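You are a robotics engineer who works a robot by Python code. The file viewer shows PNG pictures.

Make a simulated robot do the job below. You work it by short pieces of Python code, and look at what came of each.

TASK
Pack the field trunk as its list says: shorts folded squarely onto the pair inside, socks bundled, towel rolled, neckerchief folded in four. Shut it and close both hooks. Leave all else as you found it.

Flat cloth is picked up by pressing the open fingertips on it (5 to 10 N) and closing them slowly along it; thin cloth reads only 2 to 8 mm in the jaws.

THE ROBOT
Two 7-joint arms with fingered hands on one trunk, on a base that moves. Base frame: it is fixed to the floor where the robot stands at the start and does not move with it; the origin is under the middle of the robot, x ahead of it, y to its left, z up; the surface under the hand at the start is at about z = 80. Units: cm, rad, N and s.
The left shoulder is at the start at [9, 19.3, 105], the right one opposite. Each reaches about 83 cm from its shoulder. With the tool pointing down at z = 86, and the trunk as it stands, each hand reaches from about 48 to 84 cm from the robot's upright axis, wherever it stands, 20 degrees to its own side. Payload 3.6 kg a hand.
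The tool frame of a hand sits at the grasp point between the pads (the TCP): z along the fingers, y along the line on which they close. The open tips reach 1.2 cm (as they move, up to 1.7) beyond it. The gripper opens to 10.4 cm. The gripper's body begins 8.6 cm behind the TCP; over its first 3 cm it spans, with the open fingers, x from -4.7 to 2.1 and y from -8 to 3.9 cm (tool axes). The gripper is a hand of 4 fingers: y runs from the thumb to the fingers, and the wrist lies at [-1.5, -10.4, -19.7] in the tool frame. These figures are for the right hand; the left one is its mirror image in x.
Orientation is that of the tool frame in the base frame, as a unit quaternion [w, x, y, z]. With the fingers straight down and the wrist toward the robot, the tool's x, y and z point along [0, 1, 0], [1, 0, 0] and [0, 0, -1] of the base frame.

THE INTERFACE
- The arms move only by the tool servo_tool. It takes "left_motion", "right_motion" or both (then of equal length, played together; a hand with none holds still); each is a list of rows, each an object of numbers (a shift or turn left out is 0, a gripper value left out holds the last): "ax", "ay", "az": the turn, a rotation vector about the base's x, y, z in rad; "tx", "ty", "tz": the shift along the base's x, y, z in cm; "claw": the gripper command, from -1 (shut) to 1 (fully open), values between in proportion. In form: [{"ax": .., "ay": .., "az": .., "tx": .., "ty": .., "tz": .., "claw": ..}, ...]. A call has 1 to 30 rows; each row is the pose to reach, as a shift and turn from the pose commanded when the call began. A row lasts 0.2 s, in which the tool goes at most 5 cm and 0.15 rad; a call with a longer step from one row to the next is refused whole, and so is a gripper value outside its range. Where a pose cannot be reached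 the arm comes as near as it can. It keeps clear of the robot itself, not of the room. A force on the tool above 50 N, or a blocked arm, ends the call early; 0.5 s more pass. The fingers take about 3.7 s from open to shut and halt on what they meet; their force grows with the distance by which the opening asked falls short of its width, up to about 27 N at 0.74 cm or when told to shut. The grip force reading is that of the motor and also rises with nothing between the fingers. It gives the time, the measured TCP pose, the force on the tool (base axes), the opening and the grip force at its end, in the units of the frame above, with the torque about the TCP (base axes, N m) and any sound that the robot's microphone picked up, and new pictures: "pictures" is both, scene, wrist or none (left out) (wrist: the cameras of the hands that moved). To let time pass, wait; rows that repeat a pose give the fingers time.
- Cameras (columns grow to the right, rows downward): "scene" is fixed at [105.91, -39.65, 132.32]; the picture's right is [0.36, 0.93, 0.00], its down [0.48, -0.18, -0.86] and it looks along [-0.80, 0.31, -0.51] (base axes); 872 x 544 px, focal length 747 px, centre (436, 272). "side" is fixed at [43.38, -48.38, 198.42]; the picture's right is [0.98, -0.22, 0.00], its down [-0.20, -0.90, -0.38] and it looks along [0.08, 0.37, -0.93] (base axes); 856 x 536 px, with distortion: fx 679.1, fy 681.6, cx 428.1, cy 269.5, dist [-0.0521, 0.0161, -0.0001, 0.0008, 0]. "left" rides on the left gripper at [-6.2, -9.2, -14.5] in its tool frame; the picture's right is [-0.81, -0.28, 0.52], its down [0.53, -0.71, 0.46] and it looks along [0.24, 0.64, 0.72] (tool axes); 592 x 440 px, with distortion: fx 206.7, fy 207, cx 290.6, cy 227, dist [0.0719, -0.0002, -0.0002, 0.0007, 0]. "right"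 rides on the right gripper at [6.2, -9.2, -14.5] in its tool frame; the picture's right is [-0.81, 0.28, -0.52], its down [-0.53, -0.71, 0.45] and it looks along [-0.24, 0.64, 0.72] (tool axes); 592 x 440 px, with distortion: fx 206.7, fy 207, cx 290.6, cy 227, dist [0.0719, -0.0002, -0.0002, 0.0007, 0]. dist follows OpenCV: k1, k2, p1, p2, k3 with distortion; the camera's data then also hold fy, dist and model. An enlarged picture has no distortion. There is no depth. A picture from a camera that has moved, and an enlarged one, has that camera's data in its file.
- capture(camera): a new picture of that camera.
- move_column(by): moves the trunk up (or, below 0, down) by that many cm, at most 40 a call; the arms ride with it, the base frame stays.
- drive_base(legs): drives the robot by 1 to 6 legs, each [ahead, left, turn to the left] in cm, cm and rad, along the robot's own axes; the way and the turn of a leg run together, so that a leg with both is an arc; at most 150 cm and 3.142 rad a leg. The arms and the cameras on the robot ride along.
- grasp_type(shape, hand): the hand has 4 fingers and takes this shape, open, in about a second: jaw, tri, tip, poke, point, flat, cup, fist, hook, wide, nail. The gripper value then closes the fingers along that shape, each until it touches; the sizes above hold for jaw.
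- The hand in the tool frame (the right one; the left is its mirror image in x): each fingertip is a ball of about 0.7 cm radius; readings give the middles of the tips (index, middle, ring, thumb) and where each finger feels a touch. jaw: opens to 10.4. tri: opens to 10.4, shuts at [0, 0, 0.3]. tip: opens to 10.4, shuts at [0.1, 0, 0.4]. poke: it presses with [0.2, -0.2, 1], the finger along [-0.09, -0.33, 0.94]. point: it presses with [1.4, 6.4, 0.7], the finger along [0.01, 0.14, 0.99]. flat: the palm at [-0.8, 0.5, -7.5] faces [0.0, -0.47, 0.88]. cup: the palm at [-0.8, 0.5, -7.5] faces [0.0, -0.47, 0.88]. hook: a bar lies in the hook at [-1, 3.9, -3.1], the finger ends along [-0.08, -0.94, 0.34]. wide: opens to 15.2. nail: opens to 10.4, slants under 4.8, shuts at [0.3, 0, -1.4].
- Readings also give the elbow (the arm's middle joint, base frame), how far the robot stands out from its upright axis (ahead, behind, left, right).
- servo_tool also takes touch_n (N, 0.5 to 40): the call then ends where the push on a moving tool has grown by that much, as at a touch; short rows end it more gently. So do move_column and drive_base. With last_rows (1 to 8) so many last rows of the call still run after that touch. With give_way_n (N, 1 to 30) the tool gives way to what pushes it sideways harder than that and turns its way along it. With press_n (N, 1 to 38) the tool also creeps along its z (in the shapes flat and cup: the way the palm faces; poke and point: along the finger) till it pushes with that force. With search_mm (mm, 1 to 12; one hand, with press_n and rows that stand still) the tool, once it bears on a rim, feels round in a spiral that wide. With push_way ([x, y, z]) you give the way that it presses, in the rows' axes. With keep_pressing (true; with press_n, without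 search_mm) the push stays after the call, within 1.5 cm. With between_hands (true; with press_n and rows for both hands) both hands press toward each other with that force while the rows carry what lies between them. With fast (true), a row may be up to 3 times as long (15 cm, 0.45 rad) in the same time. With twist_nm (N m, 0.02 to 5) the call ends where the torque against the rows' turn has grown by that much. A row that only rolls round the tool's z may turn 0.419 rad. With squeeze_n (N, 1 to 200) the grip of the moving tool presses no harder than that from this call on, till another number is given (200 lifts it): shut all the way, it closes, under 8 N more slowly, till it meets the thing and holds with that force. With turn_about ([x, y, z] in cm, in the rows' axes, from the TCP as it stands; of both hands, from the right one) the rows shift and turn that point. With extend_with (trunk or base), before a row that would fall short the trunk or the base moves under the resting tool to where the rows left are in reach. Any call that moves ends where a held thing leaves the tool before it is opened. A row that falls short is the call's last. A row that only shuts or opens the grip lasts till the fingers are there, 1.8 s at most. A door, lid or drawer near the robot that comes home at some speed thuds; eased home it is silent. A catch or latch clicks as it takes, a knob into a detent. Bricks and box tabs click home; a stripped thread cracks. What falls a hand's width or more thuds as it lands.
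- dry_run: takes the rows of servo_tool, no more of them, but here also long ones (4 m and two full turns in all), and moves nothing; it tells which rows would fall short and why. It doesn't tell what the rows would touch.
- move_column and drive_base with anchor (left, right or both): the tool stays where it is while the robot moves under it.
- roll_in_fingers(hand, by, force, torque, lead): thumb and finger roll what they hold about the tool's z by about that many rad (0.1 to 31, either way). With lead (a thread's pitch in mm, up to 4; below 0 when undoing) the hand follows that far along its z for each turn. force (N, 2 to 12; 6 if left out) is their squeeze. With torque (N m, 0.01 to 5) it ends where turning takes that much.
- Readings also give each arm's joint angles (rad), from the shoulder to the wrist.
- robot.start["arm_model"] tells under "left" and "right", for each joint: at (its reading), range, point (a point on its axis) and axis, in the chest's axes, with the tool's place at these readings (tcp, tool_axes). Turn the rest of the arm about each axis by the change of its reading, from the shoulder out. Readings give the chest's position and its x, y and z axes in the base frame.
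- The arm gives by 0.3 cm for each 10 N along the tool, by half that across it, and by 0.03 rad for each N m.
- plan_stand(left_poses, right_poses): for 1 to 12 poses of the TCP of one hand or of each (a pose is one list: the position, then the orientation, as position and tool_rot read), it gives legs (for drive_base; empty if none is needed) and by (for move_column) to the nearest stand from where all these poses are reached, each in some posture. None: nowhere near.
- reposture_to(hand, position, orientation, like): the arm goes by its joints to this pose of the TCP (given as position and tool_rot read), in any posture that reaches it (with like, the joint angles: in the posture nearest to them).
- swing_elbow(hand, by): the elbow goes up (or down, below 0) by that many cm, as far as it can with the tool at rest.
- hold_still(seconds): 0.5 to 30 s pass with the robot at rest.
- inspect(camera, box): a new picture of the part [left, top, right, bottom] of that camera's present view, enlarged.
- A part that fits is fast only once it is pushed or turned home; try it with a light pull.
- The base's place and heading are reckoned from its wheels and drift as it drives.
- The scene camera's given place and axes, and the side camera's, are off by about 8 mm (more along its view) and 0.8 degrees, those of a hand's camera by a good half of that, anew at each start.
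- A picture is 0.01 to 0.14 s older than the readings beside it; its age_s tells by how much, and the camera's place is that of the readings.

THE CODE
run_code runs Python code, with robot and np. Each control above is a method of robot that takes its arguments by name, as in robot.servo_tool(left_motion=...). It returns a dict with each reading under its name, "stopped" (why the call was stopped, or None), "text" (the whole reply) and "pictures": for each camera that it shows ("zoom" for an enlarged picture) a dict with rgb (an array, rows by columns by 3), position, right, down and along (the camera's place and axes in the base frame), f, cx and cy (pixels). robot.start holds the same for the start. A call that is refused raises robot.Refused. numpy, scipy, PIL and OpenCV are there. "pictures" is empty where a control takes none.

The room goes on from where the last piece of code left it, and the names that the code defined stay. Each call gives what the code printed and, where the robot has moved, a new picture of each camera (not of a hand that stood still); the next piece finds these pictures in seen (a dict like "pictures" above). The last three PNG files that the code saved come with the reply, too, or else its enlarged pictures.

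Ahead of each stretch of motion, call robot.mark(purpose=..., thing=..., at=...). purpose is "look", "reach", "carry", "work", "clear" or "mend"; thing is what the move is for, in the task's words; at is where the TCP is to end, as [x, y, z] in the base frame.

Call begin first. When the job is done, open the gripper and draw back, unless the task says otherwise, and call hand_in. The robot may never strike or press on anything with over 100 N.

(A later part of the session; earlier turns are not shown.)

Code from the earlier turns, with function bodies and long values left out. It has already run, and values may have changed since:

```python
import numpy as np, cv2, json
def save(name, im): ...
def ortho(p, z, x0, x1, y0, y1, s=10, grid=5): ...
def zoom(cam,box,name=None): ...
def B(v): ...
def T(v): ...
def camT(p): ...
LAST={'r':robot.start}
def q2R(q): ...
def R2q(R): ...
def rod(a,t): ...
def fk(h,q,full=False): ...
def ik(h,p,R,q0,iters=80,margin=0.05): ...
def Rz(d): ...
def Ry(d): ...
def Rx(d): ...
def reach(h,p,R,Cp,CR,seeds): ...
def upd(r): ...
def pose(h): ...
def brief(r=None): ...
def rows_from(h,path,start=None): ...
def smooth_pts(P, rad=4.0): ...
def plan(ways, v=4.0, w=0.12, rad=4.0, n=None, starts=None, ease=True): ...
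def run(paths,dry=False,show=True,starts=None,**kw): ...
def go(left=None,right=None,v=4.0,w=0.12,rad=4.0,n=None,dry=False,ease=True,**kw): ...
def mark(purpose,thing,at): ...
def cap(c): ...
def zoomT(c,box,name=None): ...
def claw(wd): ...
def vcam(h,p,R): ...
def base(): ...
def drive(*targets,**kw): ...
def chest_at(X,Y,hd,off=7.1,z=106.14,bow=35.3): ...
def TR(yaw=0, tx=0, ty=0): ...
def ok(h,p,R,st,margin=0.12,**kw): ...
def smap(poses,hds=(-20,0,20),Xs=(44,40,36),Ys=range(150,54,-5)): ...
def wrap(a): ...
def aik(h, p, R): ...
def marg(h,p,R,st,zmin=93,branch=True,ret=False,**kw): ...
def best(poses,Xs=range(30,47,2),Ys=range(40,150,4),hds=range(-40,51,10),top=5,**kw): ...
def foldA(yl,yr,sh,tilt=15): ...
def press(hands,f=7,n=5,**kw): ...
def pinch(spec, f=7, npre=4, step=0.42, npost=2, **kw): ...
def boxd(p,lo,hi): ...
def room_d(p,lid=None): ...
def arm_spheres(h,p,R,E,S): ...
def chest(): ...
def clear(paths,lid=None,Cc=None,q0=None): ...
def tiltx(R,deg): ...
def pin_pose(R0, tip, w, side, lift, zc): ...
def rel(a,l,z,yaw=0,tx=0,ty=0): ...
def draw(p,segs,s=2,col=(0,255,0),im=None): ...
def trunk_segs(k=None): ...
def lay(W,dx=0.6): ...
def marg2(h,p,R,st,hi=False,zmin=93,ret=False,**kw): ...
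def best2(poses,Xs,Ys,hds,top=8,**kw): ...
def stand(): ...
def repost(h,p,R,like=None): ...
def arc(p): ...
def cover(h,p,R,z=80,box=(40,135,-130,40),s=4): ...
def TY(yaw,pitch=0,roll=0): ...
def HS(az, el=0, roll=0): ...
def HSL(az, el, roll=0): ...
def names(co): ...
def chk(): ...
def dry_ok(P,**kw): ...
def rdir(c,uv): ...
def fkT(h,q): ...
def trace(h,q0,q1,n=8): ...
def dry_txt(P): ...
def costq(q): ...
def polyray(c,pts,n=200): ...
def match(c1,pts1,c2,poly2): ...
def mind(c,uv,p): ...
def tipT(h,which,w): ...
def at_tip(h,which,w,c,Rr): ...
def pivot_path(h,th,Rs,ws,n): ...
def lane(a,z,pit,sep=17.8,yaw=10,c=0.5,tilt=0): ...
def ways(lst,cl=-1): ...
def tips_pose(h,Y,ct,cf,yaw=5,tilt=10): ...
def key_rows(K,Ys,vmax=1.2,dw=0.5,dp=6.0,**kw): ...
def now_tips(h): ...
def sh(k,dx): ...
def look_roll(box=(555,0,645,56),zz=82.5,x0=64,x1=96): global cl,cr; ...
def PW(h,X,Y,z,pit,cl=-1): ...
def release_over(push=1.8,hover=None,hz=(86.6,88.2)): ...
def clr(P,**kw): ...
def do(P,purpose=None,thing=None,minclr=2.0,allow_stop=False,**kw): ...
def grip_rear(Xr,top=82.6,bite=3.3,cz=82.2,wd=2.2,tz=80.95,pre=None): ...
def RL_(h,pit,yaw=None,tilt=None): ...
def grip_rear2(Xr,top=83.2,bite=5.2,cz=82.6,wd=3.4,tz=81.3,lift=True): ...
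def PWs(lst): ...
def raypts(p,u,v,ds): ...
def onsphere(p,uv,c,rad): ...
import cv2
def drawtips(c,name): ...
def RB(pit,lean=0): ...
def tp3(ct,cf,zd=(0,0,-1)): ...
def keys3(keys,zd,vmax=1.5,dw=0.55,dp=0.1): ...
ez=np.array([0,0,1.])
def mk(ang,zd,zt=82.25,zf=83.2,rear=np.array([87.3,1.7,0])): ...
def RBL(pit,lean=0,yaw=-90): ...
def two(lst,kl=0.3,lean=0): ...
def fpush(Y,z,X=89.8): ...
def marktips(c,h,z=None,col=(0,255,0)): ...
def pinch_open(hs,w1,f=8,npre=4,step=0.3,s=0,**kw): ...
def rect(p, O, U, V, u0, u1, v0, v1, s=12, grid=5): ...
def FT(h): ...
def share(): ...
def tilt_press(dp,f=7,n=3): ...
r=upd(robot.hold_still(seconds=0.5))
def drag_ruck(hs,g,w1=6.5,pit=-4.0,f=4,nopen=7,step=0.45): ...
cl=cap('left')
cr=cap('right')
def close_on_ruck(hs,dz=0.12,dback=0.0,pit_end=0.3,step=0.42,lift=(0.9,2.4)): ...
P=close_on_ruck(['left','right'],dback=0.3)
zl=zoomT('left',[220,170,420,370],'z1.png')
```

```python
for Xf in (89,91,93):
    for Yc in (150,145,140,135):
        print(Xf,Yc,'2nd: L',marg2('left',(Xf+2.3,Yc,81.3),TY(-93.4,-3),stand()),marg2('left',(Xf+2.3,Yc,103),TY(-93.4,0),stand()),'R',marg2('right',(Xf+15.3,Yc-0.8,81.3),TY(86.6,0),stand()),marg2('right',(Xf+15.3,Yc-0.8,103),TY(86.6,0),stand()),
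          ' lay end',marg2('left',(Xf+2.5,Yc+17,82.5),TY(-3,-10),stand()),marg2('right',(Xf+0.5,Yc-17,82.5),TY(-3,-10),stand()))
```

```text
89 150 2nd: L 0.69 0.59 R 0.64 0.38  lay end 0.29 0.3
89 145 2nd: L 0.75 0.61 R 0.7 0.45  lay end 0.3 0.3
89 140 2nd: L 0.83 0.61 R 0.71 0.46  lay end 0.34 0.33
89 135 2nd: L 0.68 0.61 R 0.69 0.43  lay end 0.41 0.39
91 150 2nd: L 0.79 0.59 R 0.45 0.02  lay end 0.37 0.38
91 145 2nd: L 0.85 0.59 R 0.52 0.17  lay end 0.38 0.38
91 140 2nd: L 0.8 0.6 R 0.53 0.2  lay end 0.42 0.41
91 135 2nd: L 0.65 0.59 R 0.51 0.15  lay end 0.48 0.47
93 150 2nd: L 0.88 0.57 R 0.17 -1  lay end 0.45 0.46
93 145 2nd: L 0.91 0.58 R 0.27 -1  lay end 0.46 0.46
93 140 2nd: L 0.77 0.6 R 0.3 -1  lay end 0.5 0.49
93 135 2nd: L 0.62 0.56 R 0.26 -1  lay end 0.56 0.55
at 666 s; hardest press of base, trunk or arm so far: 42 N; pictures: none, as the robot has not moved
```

```python
ub=np.array([np.cos(np.radians(-3.4)),np.sin(np.radians(-3.4)),0]); vb=np.array([-ub[1],ub[0],0])
def pair(a,z,pit,half=17.1,Yc=141.0,yaw=-3.4):
    c=np.array([98,Yc,z],float)+ub*(a-98)
    return (c+vb*half,TY(yaw,pit),-1),(c-vb*half,TY(yaw,pit),-1)
def pairs(lst,**kw):
    W=[pair(*x,**kw) for x in lst]; return {'left':[w[0] for w in W],'right':[w[1] for w in W]}
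W=pairs([(109.5,101,8)])
pl,pr=pose('left')[0],pose('right')[0]
W['left'].insert(0,(np.array([104.5,166,94]),TY(1,4),-1)); W['right'].insert(0,(np.array([105.5,132,94]),TY(1,4),-1))
P=plan(W,v=2.8,w=0.1,rad=5)
print(len(P['left']),clr(P)); print([round(float(np.linalg.norm(a[0]-b[0])),1) for a,b in zip(P['left'],P['right'])])
do(P,'work','neckerchief',allow_stop=True,squeeze_n=10)
cl=cap('left'); cr=cap('right')
c0=np.array([98,141,0])+ub*11.5
save('o1.png',np.hstack([rect(c,c0,-vb,(0,0,1),-23,23,78,106) for c in (cl,cr)]))
```

```text
11 (8.5, "left least clearance (np.float64(8.6), 'knuck', 'table', 0) joint margin 0.57 end q [ 2.39  0.61 -1.44  1.53  1.11 -1.35  0.94]\nright least clearance (np.float64(8.5), 'knuck', 'table', 0) joint margin 0.55 end q [ 2.41  0.81 -1.47  1.53  1.19 -1.25  0.76]\n")
[33.9, 33.9, 34.0, 34.0, 34.0, 34.0, 34.1, 34.1, 34.1, 34.2, 34.2]
L T [110.5  157.36 100.99] y [ 0.99 -0.06  0.14] z [ 0.14 -0.01 -0.99] F [-0.46 -0.43 -1.2 ] w 0.12 ff 9.9 q [ 2.4   0.61 -1.46  1.53  1.11 -1.34  0.94]
R T [108.47 123.2  101.01] y [ 0.99 -0.06  0.14] z [ 0.14 -0.01 -0.99] F [-0.12 -0.71 -0.1 ] w 0.22 ff 10.8 q [ 2.41  0.82 -1.48  1.54  1.19 -1.25  0.76]
t 668.5 base T [ 43.01 149.13] hd -3.4 chest [ 50.04 148.52 106.59] bow 35.1 col [-28.2, 25.4]
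   > left joints allow a turn about the tool's z of: [1.571, -1.571]
   > right joints allow a turn about the tool's z of: [1.92, -1.396]
   > hardest press of base, trunk or arm so far: 42 N
   > stops so far: 1
at 670 s; hardest press of base, trunk or arm so far: 42 N; pictures: scene, right, left, side, o1.png
```

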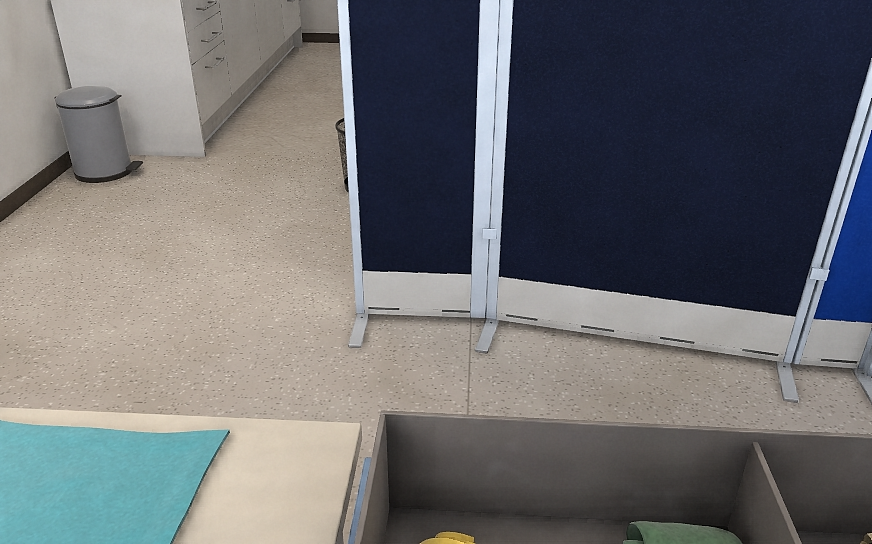

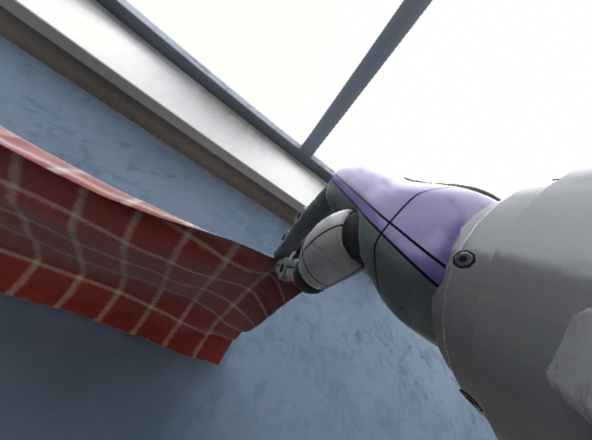

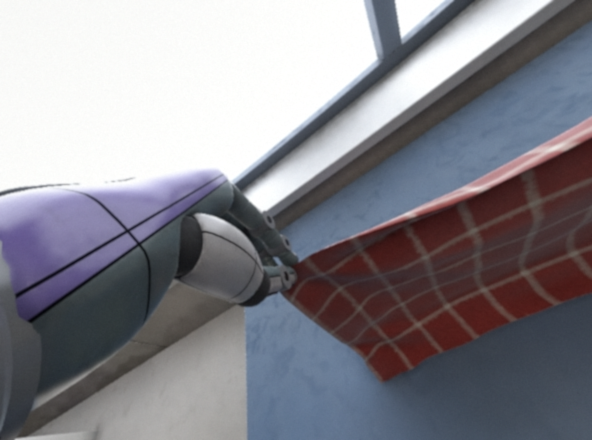

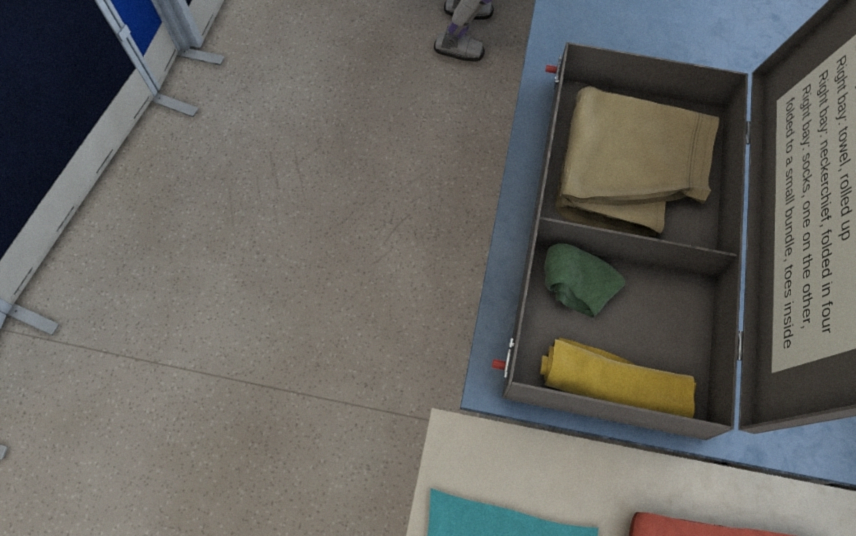

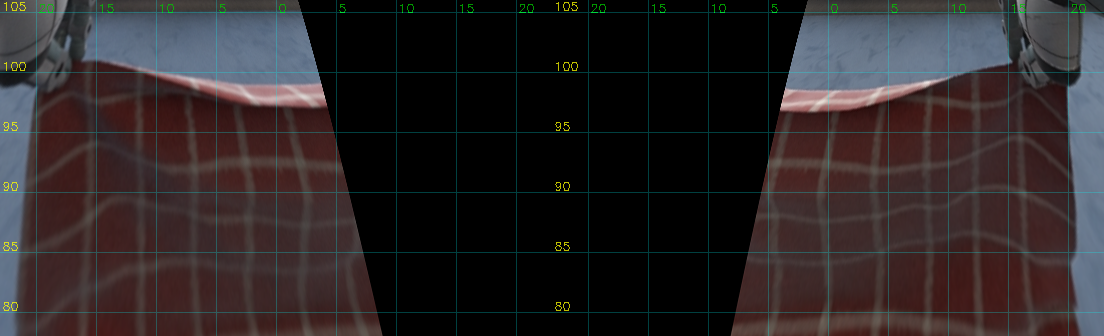

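```python
for pit in (-20,-10,0,10):
    w=pair(87.5,99.5,pit); w2=pair(107,82.4,pit)
    print(pit,marg2('left',w[0][0],w[0][1],stand()),marg2('right',w[1][0],w[1][1],stand()),'end',marg2('left',w2[0][0],w2[0][1],stand()),marg2('right',w2[1][0],w2[1][1],stand()))
W=pairs([(98,101,0),(86.5,100,-10),(89,96.6,-10),(97,89.8,-12),(103.5,84.4,-16),(106.3,82.3,-20)],half=17.25)
P=plan(W,v=2.4,w=0.1,rad=1.5)
print(len(P['left']),clr(P),dry_txt(P))
```

```text
-20 0.32 0.3 end 0.71 0.72
-10 0.36 0.35 end 0.76 0.8
0 0.21 0.2 end 0.82 0.88
10 0.07 0.06 end 0.74 0.74
23 (5.5, "left least clearance (np.float64(5.5), 'knuck', 'table', 22) joint margin 0.31 end q [ 2.15  0.5  -1.55  1.25  1.34 -1.35  0.77]\nright least clearance (np.float64(5.5), 'knuck', 'table', 22) joint margin 0.33 end q [ 2.18  0.68 -1.59  1.25  1.41 -1.29  0.6 ]\n") dry: every row is in reach
at 670 s; hardest press of base, trunk or arm so far: 42 N; pictures: scene, side
```

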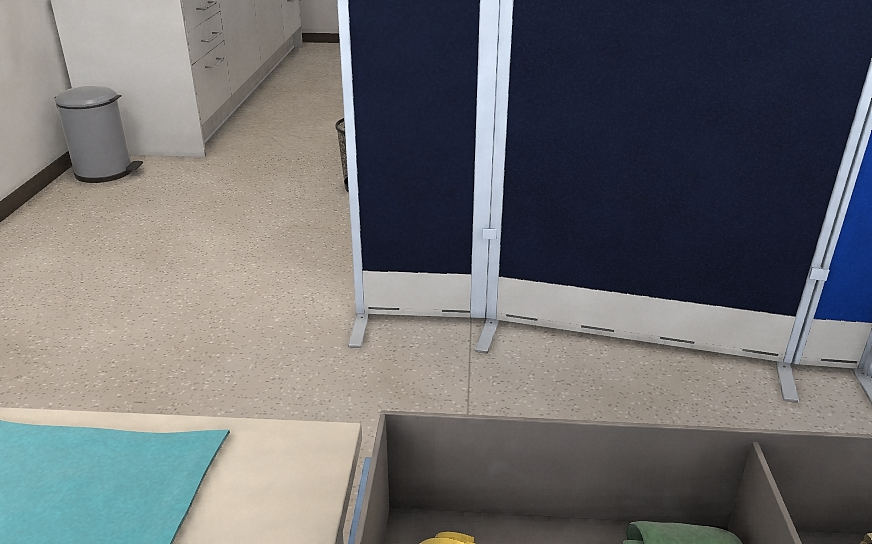

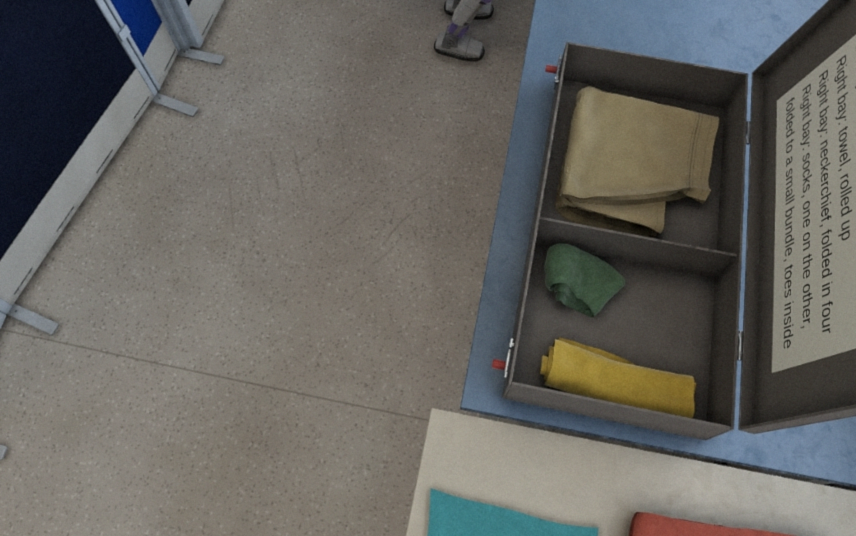

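```python
P=plan(pairs([(98,101.2,0),(86.3,100.8,-10)],half=17.25),v=2.8,w=0.1,rad=3)
do(P,'work','neckerchief',allow_stop=True)
cl=cap('left'); cr=cap('right'); save('a.png',np.hstack([cl['rgb'],cr['rgb']]))
assert not LAST['r'].get('stopped')
P=plan(pairs([(89.3,97.2,-10),(97,90.0,-12),(103.5,84.4,-16),(106.3,82.3,-20)],half=17.25),v=2.0,w=0.1,rad=1.5)
do(P,'work','neckerchief',allow_stop=True)
cl=cap('left'); cr=cap('right')
save('o1.png',np.hstack([ortho(cl,80.4,82,114,117,165,s=12),ortho(cr,80.4,82,114,117,165,s=12)]))
```

```text
L T [ 87.3  158.96 100.79] y [ 0.98 -0.06 -0.17] z [-0.17  0.01 -0.98] F [ 0.17 -0.36 -1.2 ] w 0.12 ff 10.1 q [ 2.51  0.86 -1.33  2.18  1.57 -1.73  1.31]
R T [ 85.3  124.5  100.82] y [ 0.98 -0.06 -0.18] z [-0.18  0.01 -0.98] F [-0.21 -0.75 -0.2 ] w 0.22 ff 10.6 q [ 2.57  1.14 -1.4   2.18  1.6  -1.67  1.04]
t 672.2 base T [ 43.01 149.12] hd -3.4 chest [ 50.04 148.53 106.58] bow 35.1 col [-28.2, 25.4]
   > left joints allow a turn about the tool's z of: [3.491, -1.92]
   > right joints allow a turn about the tool's z of: [1.222, -2.967]
   > hardest press of base, trunk or arm so far: 42 N
   > stops so far: 1
L T [107.32 157.67  82.29] y [ 0.94 -0.06 -0.34] z [-0.34  0.02 -0.94] F [-0.19 -0.31 -1.3 ] w 0.12 ff 10.3 q [ 2.15  0.5  -1.54  1.24  1.33 -1.35  0.77]
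R T [105.24 123.33  82.29] y [ 0.94 -0.05 -0.34] z [-0.34  0.02 -0.94] F [-0.6 -0.6 -0.2] w 0.22 ff 10.1 q [ 2.18  0.68 -1.6   1.26  1.41 -1.29  0.6 ]
t 676.0 base T [ 43.01 149.12] hd -3.4 chest [ 50.03 148.51 106.64] bow 35.1 col [-28.2, 25.4]
   > left joints allow a turn about the tool's z of: [1.222, -1.222]
   > right joints allow a turn about the tool's z of: [1.396, -1.047]
   > hardest press of base, trunk or arm so far: 42 N
   > stops so far: 1
at 676 s; hardest press of base, trunk or arm so far: 42 N; pictures: scene, right, left, side, a.png, o1.png
```

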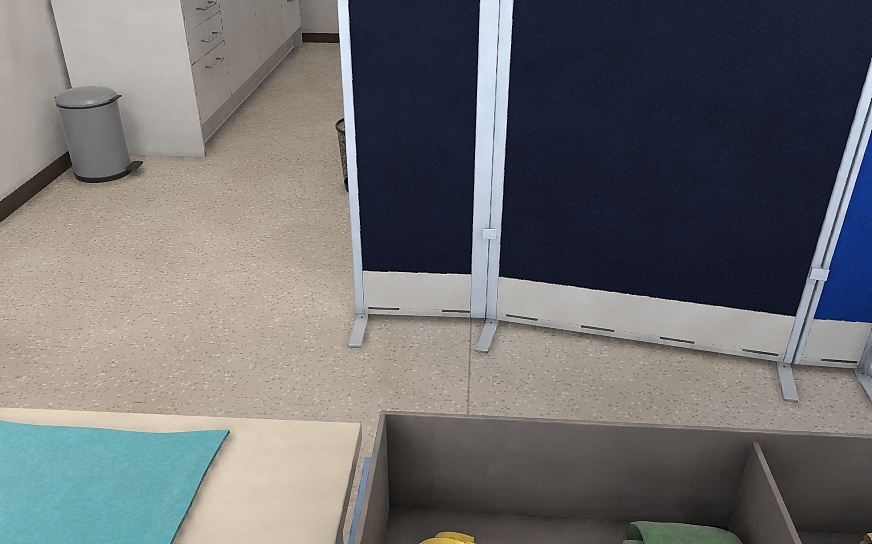

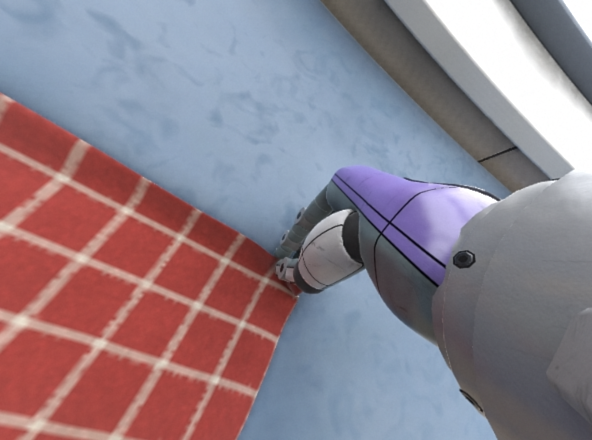

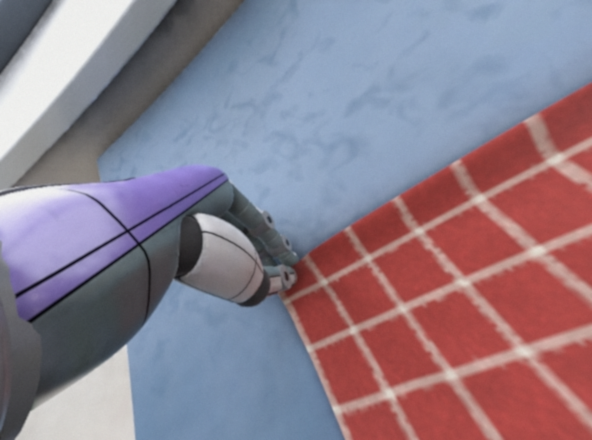

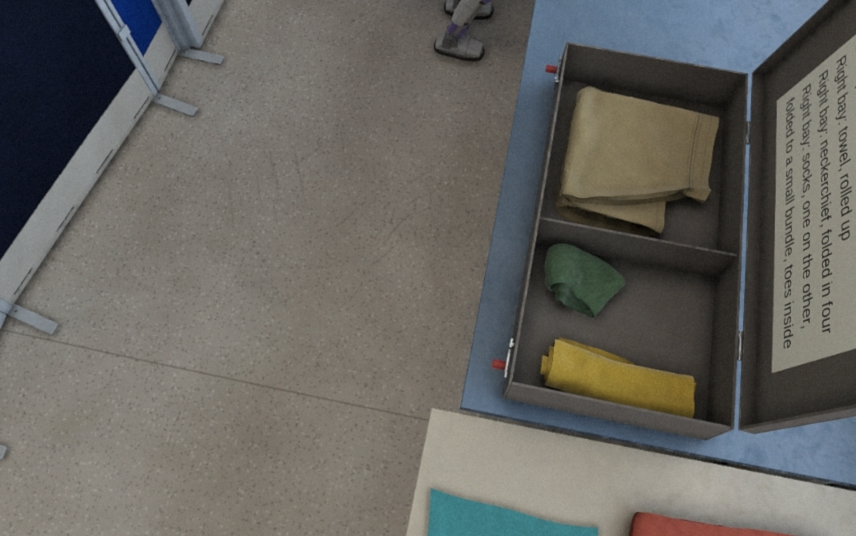

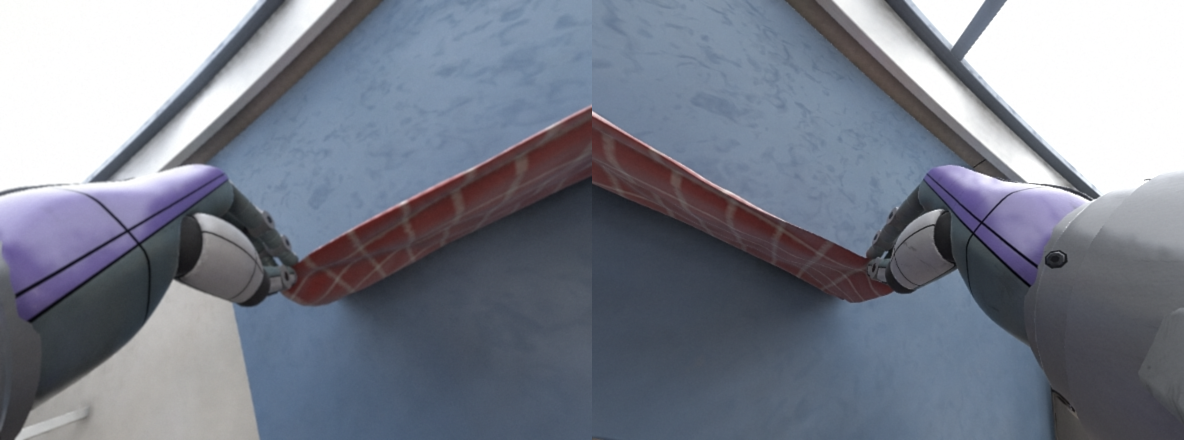

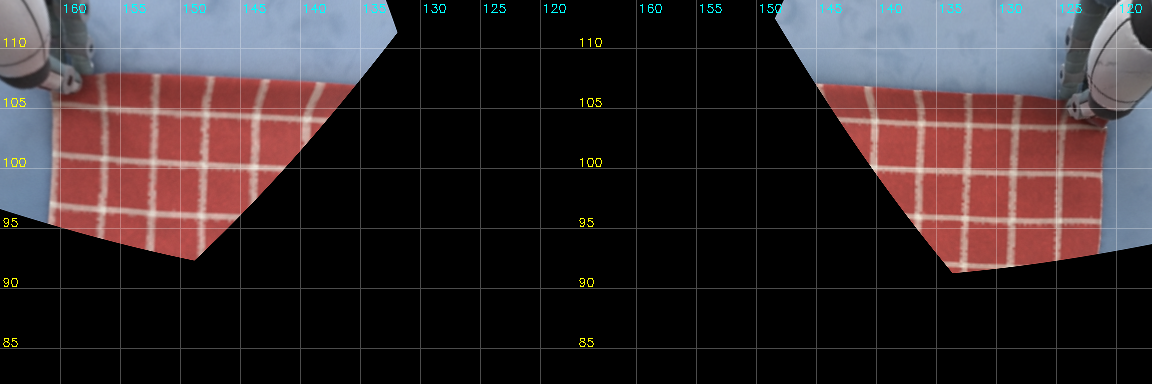

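```python
import inspect as _i
chk()
brief()
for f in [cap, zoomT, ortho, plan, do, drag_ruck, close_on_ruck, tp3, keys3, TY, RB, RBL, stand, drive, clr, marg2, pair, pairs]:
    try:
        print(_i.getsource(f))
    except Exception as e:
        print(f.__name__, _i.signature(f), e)
```

```text
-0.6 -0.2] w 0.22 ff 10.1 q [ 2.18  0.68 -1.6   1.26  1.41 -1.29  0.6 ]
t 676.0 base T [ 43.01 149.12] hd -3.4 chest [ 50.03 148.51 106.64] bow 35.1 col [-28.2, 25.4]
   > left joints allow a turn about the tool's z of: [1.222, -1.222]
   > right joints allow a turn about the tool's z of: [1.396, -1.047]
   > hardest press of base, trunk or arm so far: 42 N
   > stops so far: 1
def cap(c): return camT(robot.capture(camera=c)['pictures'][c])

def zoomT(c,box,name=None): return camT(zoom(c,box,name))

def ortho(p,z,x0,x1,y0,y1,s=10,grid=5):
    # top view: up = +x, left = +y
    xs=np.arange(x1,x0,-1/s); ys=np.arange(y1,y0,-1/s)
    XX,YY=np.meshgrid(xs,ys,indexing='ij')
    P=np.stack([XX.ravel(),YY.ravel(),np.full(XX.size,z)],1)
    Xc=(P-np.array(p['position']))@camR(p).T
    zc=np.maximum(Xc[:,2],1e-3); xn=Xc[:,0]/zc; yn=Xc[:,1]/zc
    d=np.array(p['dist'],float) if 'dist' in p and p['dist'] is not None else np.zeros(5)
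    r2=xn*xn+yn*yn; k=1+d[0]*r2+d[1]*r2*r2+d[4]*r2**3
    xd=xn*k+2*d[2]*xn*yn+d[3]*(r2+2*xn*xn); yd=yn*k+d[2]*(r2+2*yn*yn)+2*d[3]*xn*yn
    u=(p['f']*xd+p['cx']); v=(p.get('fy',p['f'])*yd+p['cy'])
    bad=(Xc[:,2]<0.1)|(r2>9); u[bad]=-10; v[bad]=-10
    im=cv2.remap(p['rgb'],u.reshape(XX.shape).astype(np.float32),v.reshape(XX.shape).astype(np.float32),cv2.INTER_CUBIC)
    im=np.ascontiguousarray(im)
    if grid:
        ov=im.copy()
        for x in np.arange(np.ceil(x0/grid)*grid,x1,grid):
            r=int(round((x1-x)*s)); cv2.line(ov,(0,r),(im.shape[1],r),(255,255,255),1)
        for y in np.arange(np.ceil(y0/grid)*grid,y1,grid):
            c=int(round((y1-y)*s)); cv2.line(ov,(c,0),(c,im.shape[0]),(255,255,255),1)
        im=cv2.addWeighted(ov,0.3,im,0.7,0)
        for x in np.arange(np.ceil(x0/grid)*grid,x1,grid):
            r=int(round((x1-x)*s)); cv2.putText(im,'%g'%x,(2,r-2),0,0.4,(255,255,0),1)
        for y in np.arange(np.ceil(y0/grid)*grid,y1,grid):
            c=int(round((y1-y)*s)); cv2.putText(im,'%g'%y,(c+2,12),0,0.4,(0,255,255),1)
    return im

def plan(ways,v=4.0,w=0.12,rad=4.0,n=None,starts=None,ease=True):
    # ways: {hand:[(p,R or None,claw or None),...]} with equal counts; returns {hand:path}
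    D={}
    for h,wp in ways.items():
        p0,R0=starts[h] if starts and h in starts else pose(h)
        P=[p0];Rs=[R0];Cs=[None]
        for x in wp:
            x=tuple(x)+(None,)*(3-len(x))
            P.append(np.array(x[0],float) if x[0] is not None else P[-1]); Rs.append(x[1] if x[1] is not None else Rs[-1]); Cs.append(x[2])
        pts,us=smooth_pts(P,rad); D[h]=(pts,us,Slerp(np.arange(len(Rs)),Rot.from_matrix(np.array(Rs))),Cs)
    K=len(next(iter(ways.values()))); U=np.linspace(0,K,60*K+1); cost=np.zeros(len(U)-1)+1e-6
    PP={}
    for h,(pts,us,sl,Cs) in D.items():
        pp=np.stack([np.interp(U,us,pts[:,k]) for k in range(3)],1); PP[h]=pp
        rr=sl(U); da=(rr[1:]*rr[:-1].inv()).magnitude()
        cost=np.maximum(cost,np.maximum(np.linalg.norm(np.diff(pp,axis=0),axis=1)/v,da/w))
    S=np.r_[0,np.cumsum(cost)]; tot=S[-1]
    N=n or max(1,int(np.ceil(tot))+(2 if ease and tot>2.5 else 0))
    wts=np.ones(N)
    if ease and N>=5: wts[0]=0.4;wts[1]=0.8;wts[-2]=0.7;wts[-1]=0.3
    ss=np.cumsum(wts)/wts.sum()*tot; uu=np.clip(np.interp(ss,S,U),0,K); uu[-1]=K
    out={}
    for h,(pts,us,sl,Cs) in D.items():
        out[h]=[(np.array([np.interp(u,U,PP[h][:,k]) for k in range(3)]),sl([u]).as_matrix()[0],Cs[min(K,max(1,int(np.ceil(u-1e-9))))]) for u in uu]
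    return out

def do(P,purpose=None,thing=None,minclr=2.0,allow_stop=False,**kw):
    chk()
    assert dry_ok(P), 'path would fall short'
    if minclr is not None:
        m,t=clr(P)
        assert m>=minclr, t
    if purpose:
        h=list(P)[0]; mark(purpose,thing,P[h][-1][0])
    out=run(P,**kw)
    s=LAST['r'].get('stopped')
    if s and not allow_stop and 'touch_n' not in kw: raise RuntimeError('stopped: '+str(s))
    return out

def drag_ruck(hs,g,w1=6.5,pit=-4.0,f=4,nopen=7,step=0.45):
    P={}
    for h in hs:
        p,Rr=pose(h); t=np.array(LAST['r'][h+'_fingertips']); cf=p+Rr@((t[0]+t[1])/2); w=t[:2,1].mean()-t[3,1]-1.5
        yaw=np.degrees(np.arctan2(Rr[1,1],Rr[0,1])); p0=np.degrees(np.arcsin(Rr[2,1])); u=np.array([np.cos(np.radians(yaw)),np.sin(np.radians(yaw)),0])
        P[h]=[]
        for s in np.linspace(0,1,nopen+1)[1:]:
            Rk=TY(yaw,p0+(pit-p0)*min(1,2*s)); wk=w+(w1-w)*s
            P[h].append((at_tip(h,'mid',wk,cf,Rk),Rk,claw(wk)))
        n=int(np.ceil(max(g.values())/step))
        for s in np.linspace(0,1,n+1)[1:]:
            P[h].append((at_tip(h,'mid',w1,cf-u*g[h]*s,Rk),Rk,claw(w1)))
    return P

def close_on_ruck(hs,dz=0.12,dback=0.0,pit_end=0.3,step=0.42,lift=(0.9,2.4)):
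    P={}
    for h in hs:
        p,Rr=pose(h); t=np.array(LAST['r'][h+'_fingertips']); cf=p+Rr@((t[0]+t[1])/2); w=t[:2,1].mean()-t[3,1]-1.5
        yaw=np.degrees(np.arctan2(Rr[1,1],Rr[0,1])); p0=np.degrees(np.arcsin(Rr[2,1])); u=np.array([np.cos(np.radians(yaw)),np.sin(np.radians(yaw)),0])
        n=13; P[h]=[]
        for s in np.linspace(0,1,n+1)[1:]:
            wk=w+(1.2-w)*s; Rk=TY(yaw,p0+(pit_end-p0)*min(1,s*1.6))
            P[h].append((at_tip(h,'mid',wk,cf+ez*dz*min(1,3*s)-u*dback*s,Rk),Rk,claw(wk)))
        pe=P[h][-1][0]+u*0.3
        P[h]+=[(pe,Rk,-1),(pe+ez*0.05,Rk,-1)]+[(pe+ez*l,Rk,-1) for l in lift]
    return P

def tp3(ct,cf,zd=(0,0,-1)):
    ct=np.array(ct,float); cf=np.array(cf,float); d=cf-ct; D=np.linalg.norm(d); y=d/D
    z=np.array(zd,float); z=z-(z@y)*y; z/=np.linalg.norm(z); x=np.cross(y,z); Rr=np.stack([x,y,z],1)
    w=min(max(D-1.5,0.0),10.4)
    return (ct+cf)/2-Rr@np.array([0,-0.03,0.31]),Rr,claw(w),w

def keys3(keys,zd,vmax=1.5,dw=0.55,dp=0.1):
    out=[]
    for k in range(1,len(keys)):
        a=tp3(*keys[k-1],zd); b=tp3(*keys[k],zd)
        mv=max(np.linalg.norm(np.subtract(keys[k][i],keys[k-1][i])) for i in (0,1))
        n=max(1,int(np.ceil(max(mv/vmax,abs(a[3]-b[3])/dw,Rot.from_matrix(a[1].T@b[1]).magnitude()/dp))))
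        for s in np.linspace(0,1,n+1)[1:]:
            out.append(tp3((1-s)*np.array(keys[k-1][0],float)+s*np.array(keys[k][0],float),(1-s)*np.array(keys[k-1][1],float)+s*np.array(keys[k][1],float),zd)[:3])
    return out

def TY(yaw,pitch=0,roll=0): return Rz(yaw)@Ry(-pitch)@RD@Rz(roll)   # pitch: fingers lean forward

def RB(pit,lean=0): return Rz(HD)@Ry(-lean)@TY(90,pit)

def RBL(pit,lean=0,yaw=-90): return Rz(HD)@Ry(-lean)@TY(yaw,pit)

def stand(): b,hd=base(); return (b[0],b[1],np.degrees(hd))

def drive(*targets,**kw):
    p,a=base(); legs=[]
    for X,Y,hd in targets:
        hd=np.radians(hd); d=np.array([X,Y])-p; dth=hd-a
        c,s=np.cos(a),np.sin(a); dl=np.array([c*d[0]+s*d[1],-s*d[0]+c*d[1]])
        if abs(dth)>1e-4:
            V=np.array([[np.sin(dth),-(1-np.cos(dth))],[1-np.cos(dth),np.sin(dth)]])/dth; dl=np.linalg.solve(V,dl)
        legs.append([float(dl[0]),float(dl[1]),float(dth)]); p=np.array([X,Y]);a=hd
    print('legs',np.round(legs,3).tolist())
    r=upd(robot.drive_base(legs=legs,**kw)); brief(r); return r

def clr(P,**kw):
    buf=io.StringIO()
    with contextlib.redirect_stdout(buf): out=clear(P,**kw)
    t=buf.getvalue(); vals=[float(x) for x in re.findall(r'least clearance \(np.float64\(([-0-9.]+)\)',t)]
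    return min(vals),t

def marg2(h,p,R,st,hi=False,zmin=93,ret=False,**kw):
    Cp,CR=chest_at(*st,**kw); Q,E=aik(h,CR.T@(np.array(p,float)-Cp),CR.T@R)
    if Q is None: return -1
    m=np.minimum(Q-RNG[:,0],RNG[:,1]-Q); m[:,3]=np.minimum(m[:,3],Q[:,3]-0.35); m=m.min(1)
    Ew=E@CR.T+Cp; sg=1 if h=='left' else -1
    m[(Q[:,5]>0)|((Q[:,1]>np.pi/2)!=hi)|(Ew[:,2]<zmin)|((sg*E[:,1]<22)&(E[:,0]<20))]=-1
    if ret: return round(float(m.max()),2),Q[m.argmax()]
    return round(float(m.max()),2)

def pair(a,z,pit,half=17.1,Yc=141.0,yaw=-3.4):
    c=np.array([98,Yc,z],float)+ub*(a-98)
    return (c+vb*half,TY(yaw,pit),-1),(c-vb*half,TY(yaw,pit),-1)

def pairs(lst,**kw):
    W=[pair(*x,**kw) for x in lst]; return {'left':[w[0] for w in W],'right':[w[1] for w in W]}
at 676 s; hardest press of base, trunk or arm so far: 42 N; pictures: none, as the robot has not moved
```

```python
s=cap('side'); l=cap('left'); r_=cap('right'); sc=cap('scene')
save(np.hstack([l['rgb'],r_['rgb']]),'a') if False else None
```

```text
at 676 s; hardest press of base, trunk or arm so far: 42 N; pictures: none, as the robot has not moved
```

```python
save('a.png',np.hstack([l['rgb'],r_['rgb']]))
o1=ortho(l,80.3,80,115,115,168,s=14); o2=ortho(r_,80.3,80,115,115,168,s=14)
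save('b.png',np.vstack([o1,o2]))
save('c.png',s['rgb'])
print(pose('left')[0],pose('right')[0])
```

```text
[107.32 157.67  82.29] [105.24 123.33  82.29]
at 676 s; hardest press of base, trunk or arm so far: 42 N; pictures: a.png, b.png, c.png
```

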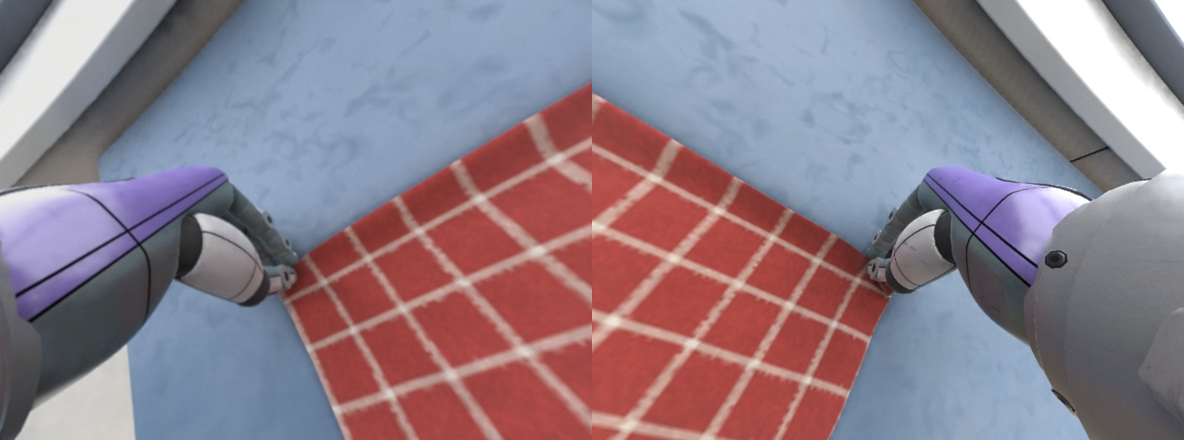

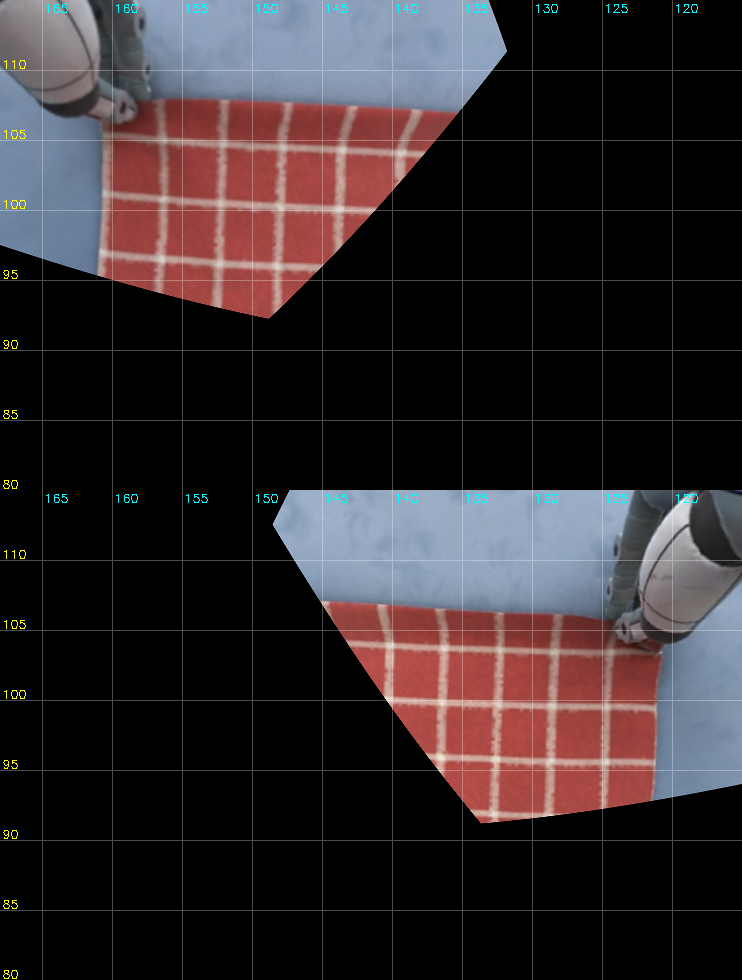

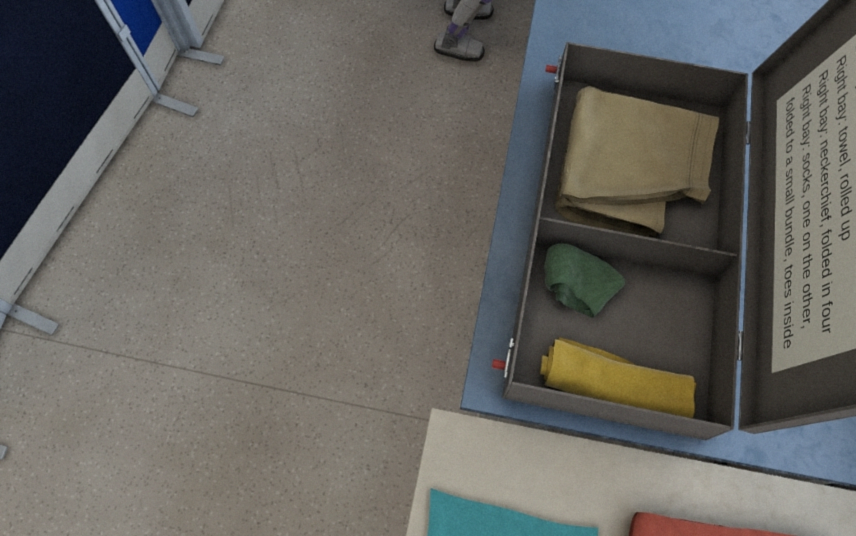

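```python
def tipsT(h):
    p,Rr=pose(h); t=np.array(LAST['r'][h+'_fingertips']); return p+Rr@t[3], p+Rr@((t[0]+t[1])/2)
Prel={}
for h in ('left','right'):
    ct,cf=tipsT(h); print(h,ct.round(2),cf.round(2))
    p,Rr=pose(h)
    rows=[]
    for s_ in np.linspace(0,1,7)[1:]:
        wk=0.3+3.2*s_; Rk=TY(-3.4,-20+12*s_)
        c=ct+ub*0.6*s_+ez*0.35*s_
        rows.append((c-Rk@np.array([0,-(wk/2+0.78),0.28]),Rk,claw(wk)))
    Prel[h]=rows
    print([ (x[0]+x[1]@np.array([0,(0.3+3.2*(k+1)/6)/2+0.7,0.35])).round(2).tolist() for k,x in enumerate(rows)])
st={h:(Prel[h][-1][0],Prel[h][-1][1]) for h in Prel}
W={'left':[(st['left'][0]+ez*5,TY(-8,-4),claw(5)),([99,152,91],TY(-50,0),claw(6.5)),([91.5,142.5,90],TY(-93.4,0),claw(6.5))],
   'right':[(st['right'][0]+ez*5,TY(2,-4),claw(5)),([104.5,130,91],TY(42,0),claw(6.5)),([104.3,139,90],TY(86.6,0),claw(6.5))]}
P2=plan(W,v=3.5,w=0.13,starts=st)
print(len(P2['left']))
P={h:Prel[h]+P2[h] for h in Prel}
print(dry_txt(P)); print(clr(P))
for h,p,Rr in [('left',[91.3,141,81.2],TY(-93.4,-4)),('right',[104.3,141,81.2],TY(86.6,-4))]:
    print(h,marg2(h,p,Rr,stand()))
```

```text
left [106.83 157.69  82.21] [107.79 157.85  81.74]
[[109.1, 157.55, 81.49], [109.74, 157.51, 81.48], [110.38, 157.48, 81.5], [111.03, 157.44, 81.57], [111.69, 157.4, 81.67], [112.34, 157.36, 81.8]]
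right [104.85 123.36  82.27] [105.74 123.02  81.79]
[[107.13, 123.23, 81.55], [107.76, 123.19, 81.54], [108.41, 123.15, 81.56], [109.06, 123.11, 81.62], [109.71, 123.07, 81.72], [110.36, 123.04, 81.86]]
16
dry: every row is in reach
(5.5, "left least clearance (np.float64(5.5), 'knuck', 'table', 0) joint margin 0.68 end q [ 2.13  0.52 -1.37  1.72  1.8  -1.15 -0.41]\nright least clearance (np.float64(5.6), 'knuck', 'table', 0) joint margin 0.63 end q [ 2.15  0.45 -1.34  1.06  1.97 -1.37 -0.98]\n")
left 0.83
right 0.7
at 676 s; hardest press of base, trunk or arm so far: 42 N; pictures: scene, side
```

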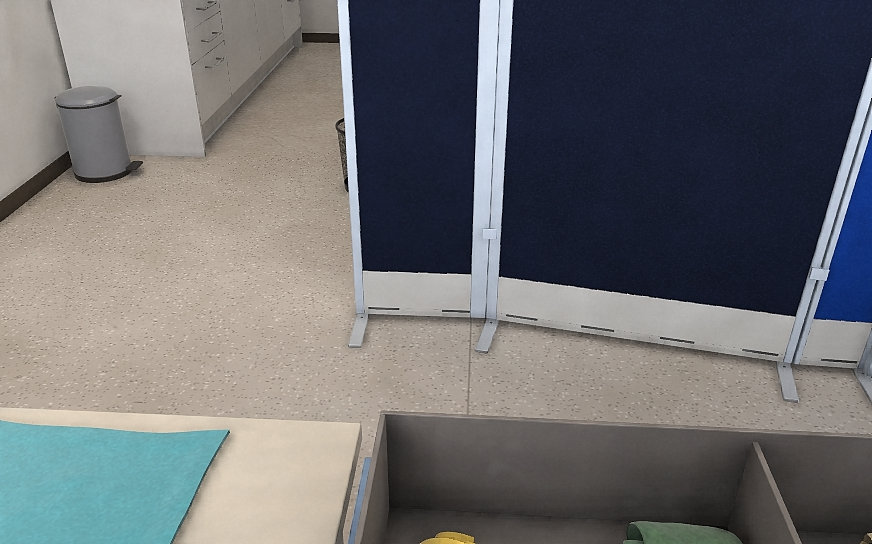

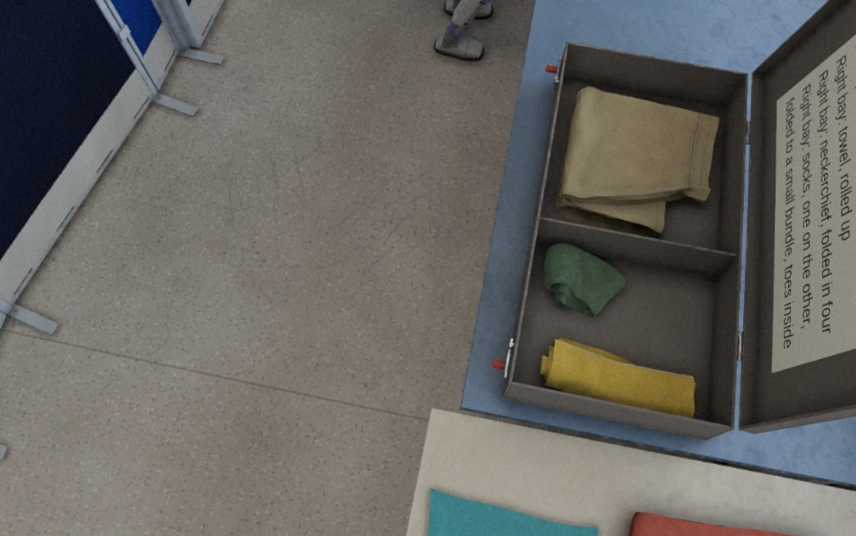

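```python
do(P,'reach','neckerchief',allow_stop=True)
l=cap('left'); r_=cap('right')
o1=ortho(l,80.3,82,114,116,166,s=16); o2=ortho(r_,80.3,82,114,116,166,s=16)
save('b.png',np.vstack([o1,o2]))
```

```text
L T [ 91.55 142.47  89.99] y [-0.06 -1.   -0.  ] z [ 0.  0. -1.] F [-0.45  0.02 -1.  ] w 6.62 ff 0.0 q [ 2.15  0.52 -1.38  1.72  1.8  -1.15 -0.4 ]
R T [104.32 138.94  89.98] y [0.06 1.   0.  ] z [-0.  0. -1.] F [ 0.83 -1.6  -0.5 ] w 6.6 ff 0.1 q [ 2.14  0.45 -1.32  1.05  1.96 -1.39 -0.98]
t 681.1 base T [ 43.01 149.12] hd -3.4 chest [ 50.07 148.51 106.43] bow 35.2 col [-28.2, 25.4]
   > left joints allow a turn about the tool's z of: [2.269, -3.316]
   > right joints allow a turn about the tool's z of: [1.396, -0.524]
   > hardest press of base, trunk or arm so far: 42 N
   > stops so far: 1
at 681 s; hardest press of base, trunk or arm so far: 42 N; pictures: scene, right, left, side, b.png
```

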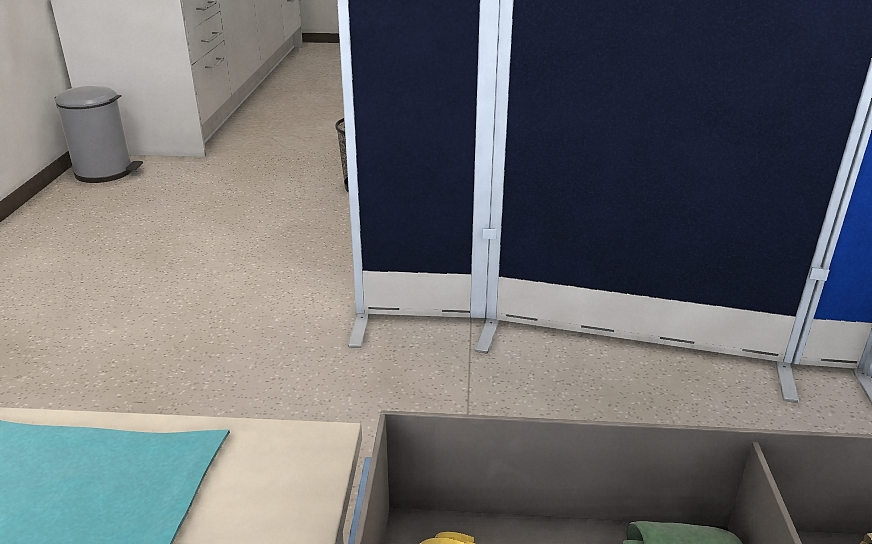

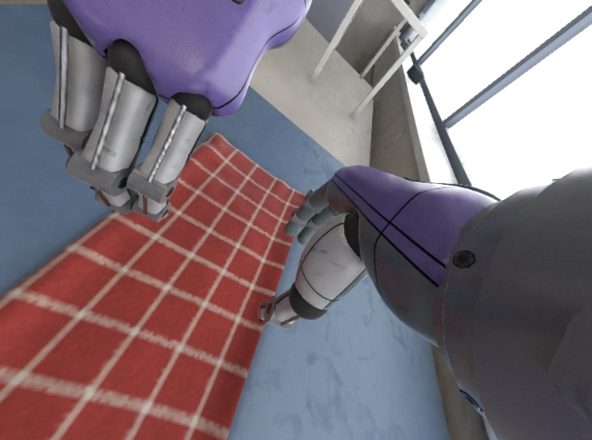

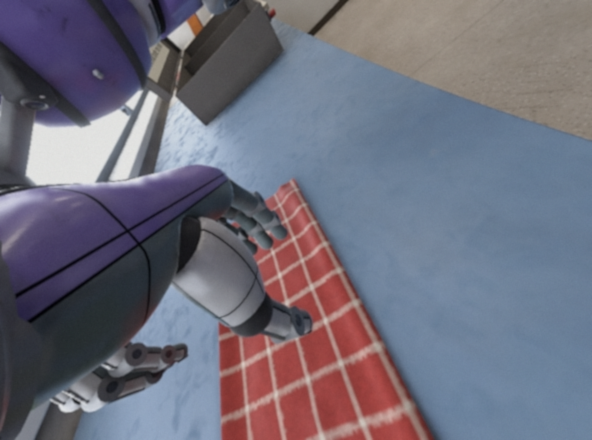

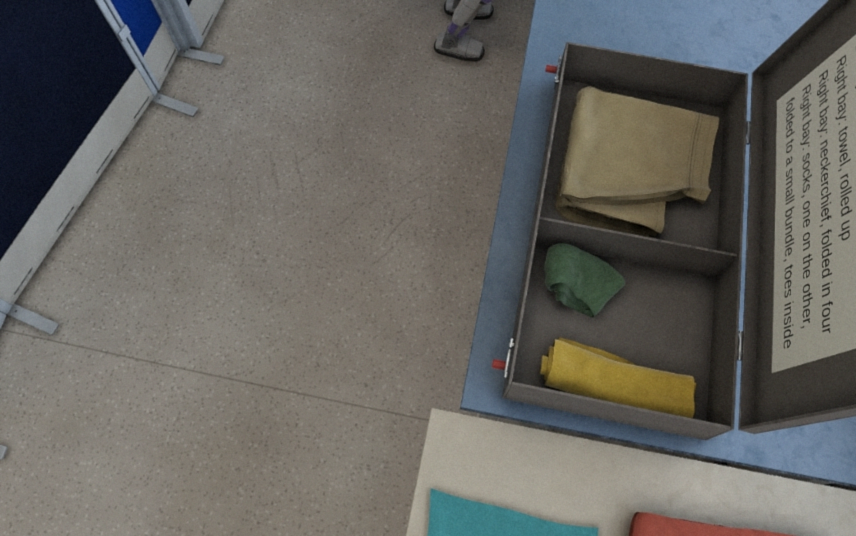

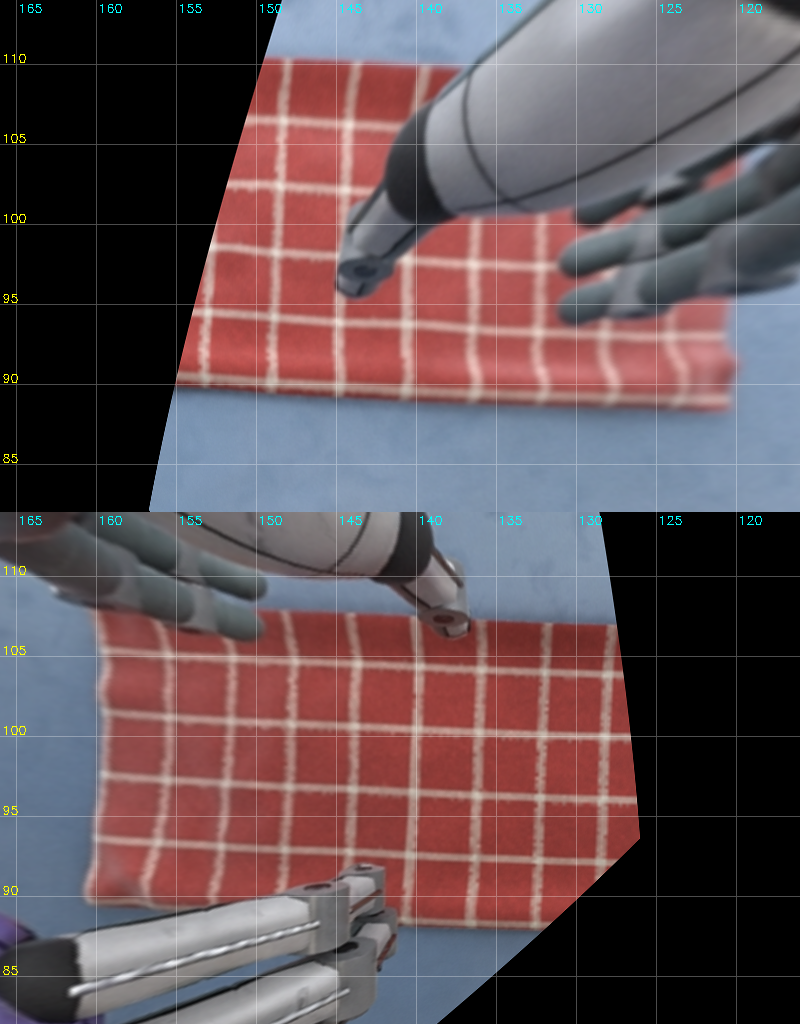

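```python
z1=zoomT('left',[255,165,345,245]); z2=zoomT('right',[175,115,315,235]); z3=zoomT('left',[300,260,460,440]); z4=zoomT('right',[0,180,160,340])
def fit(im,h): return cv2.resize(im,(int(im.shape[1]*h/im.shape[0]),h))
save('a.png',np.hstack([fit(z1['rgb'],600),fit(z2['rgb'],600)]))
save('b.png',np.hstack([fit(z3['rgb'],600),fit(z4['rgb'],600)]))
```

```text
at 681 s; hardest press of base, trunk or arm so far: 42 N; pictures: a.png, b.png
```

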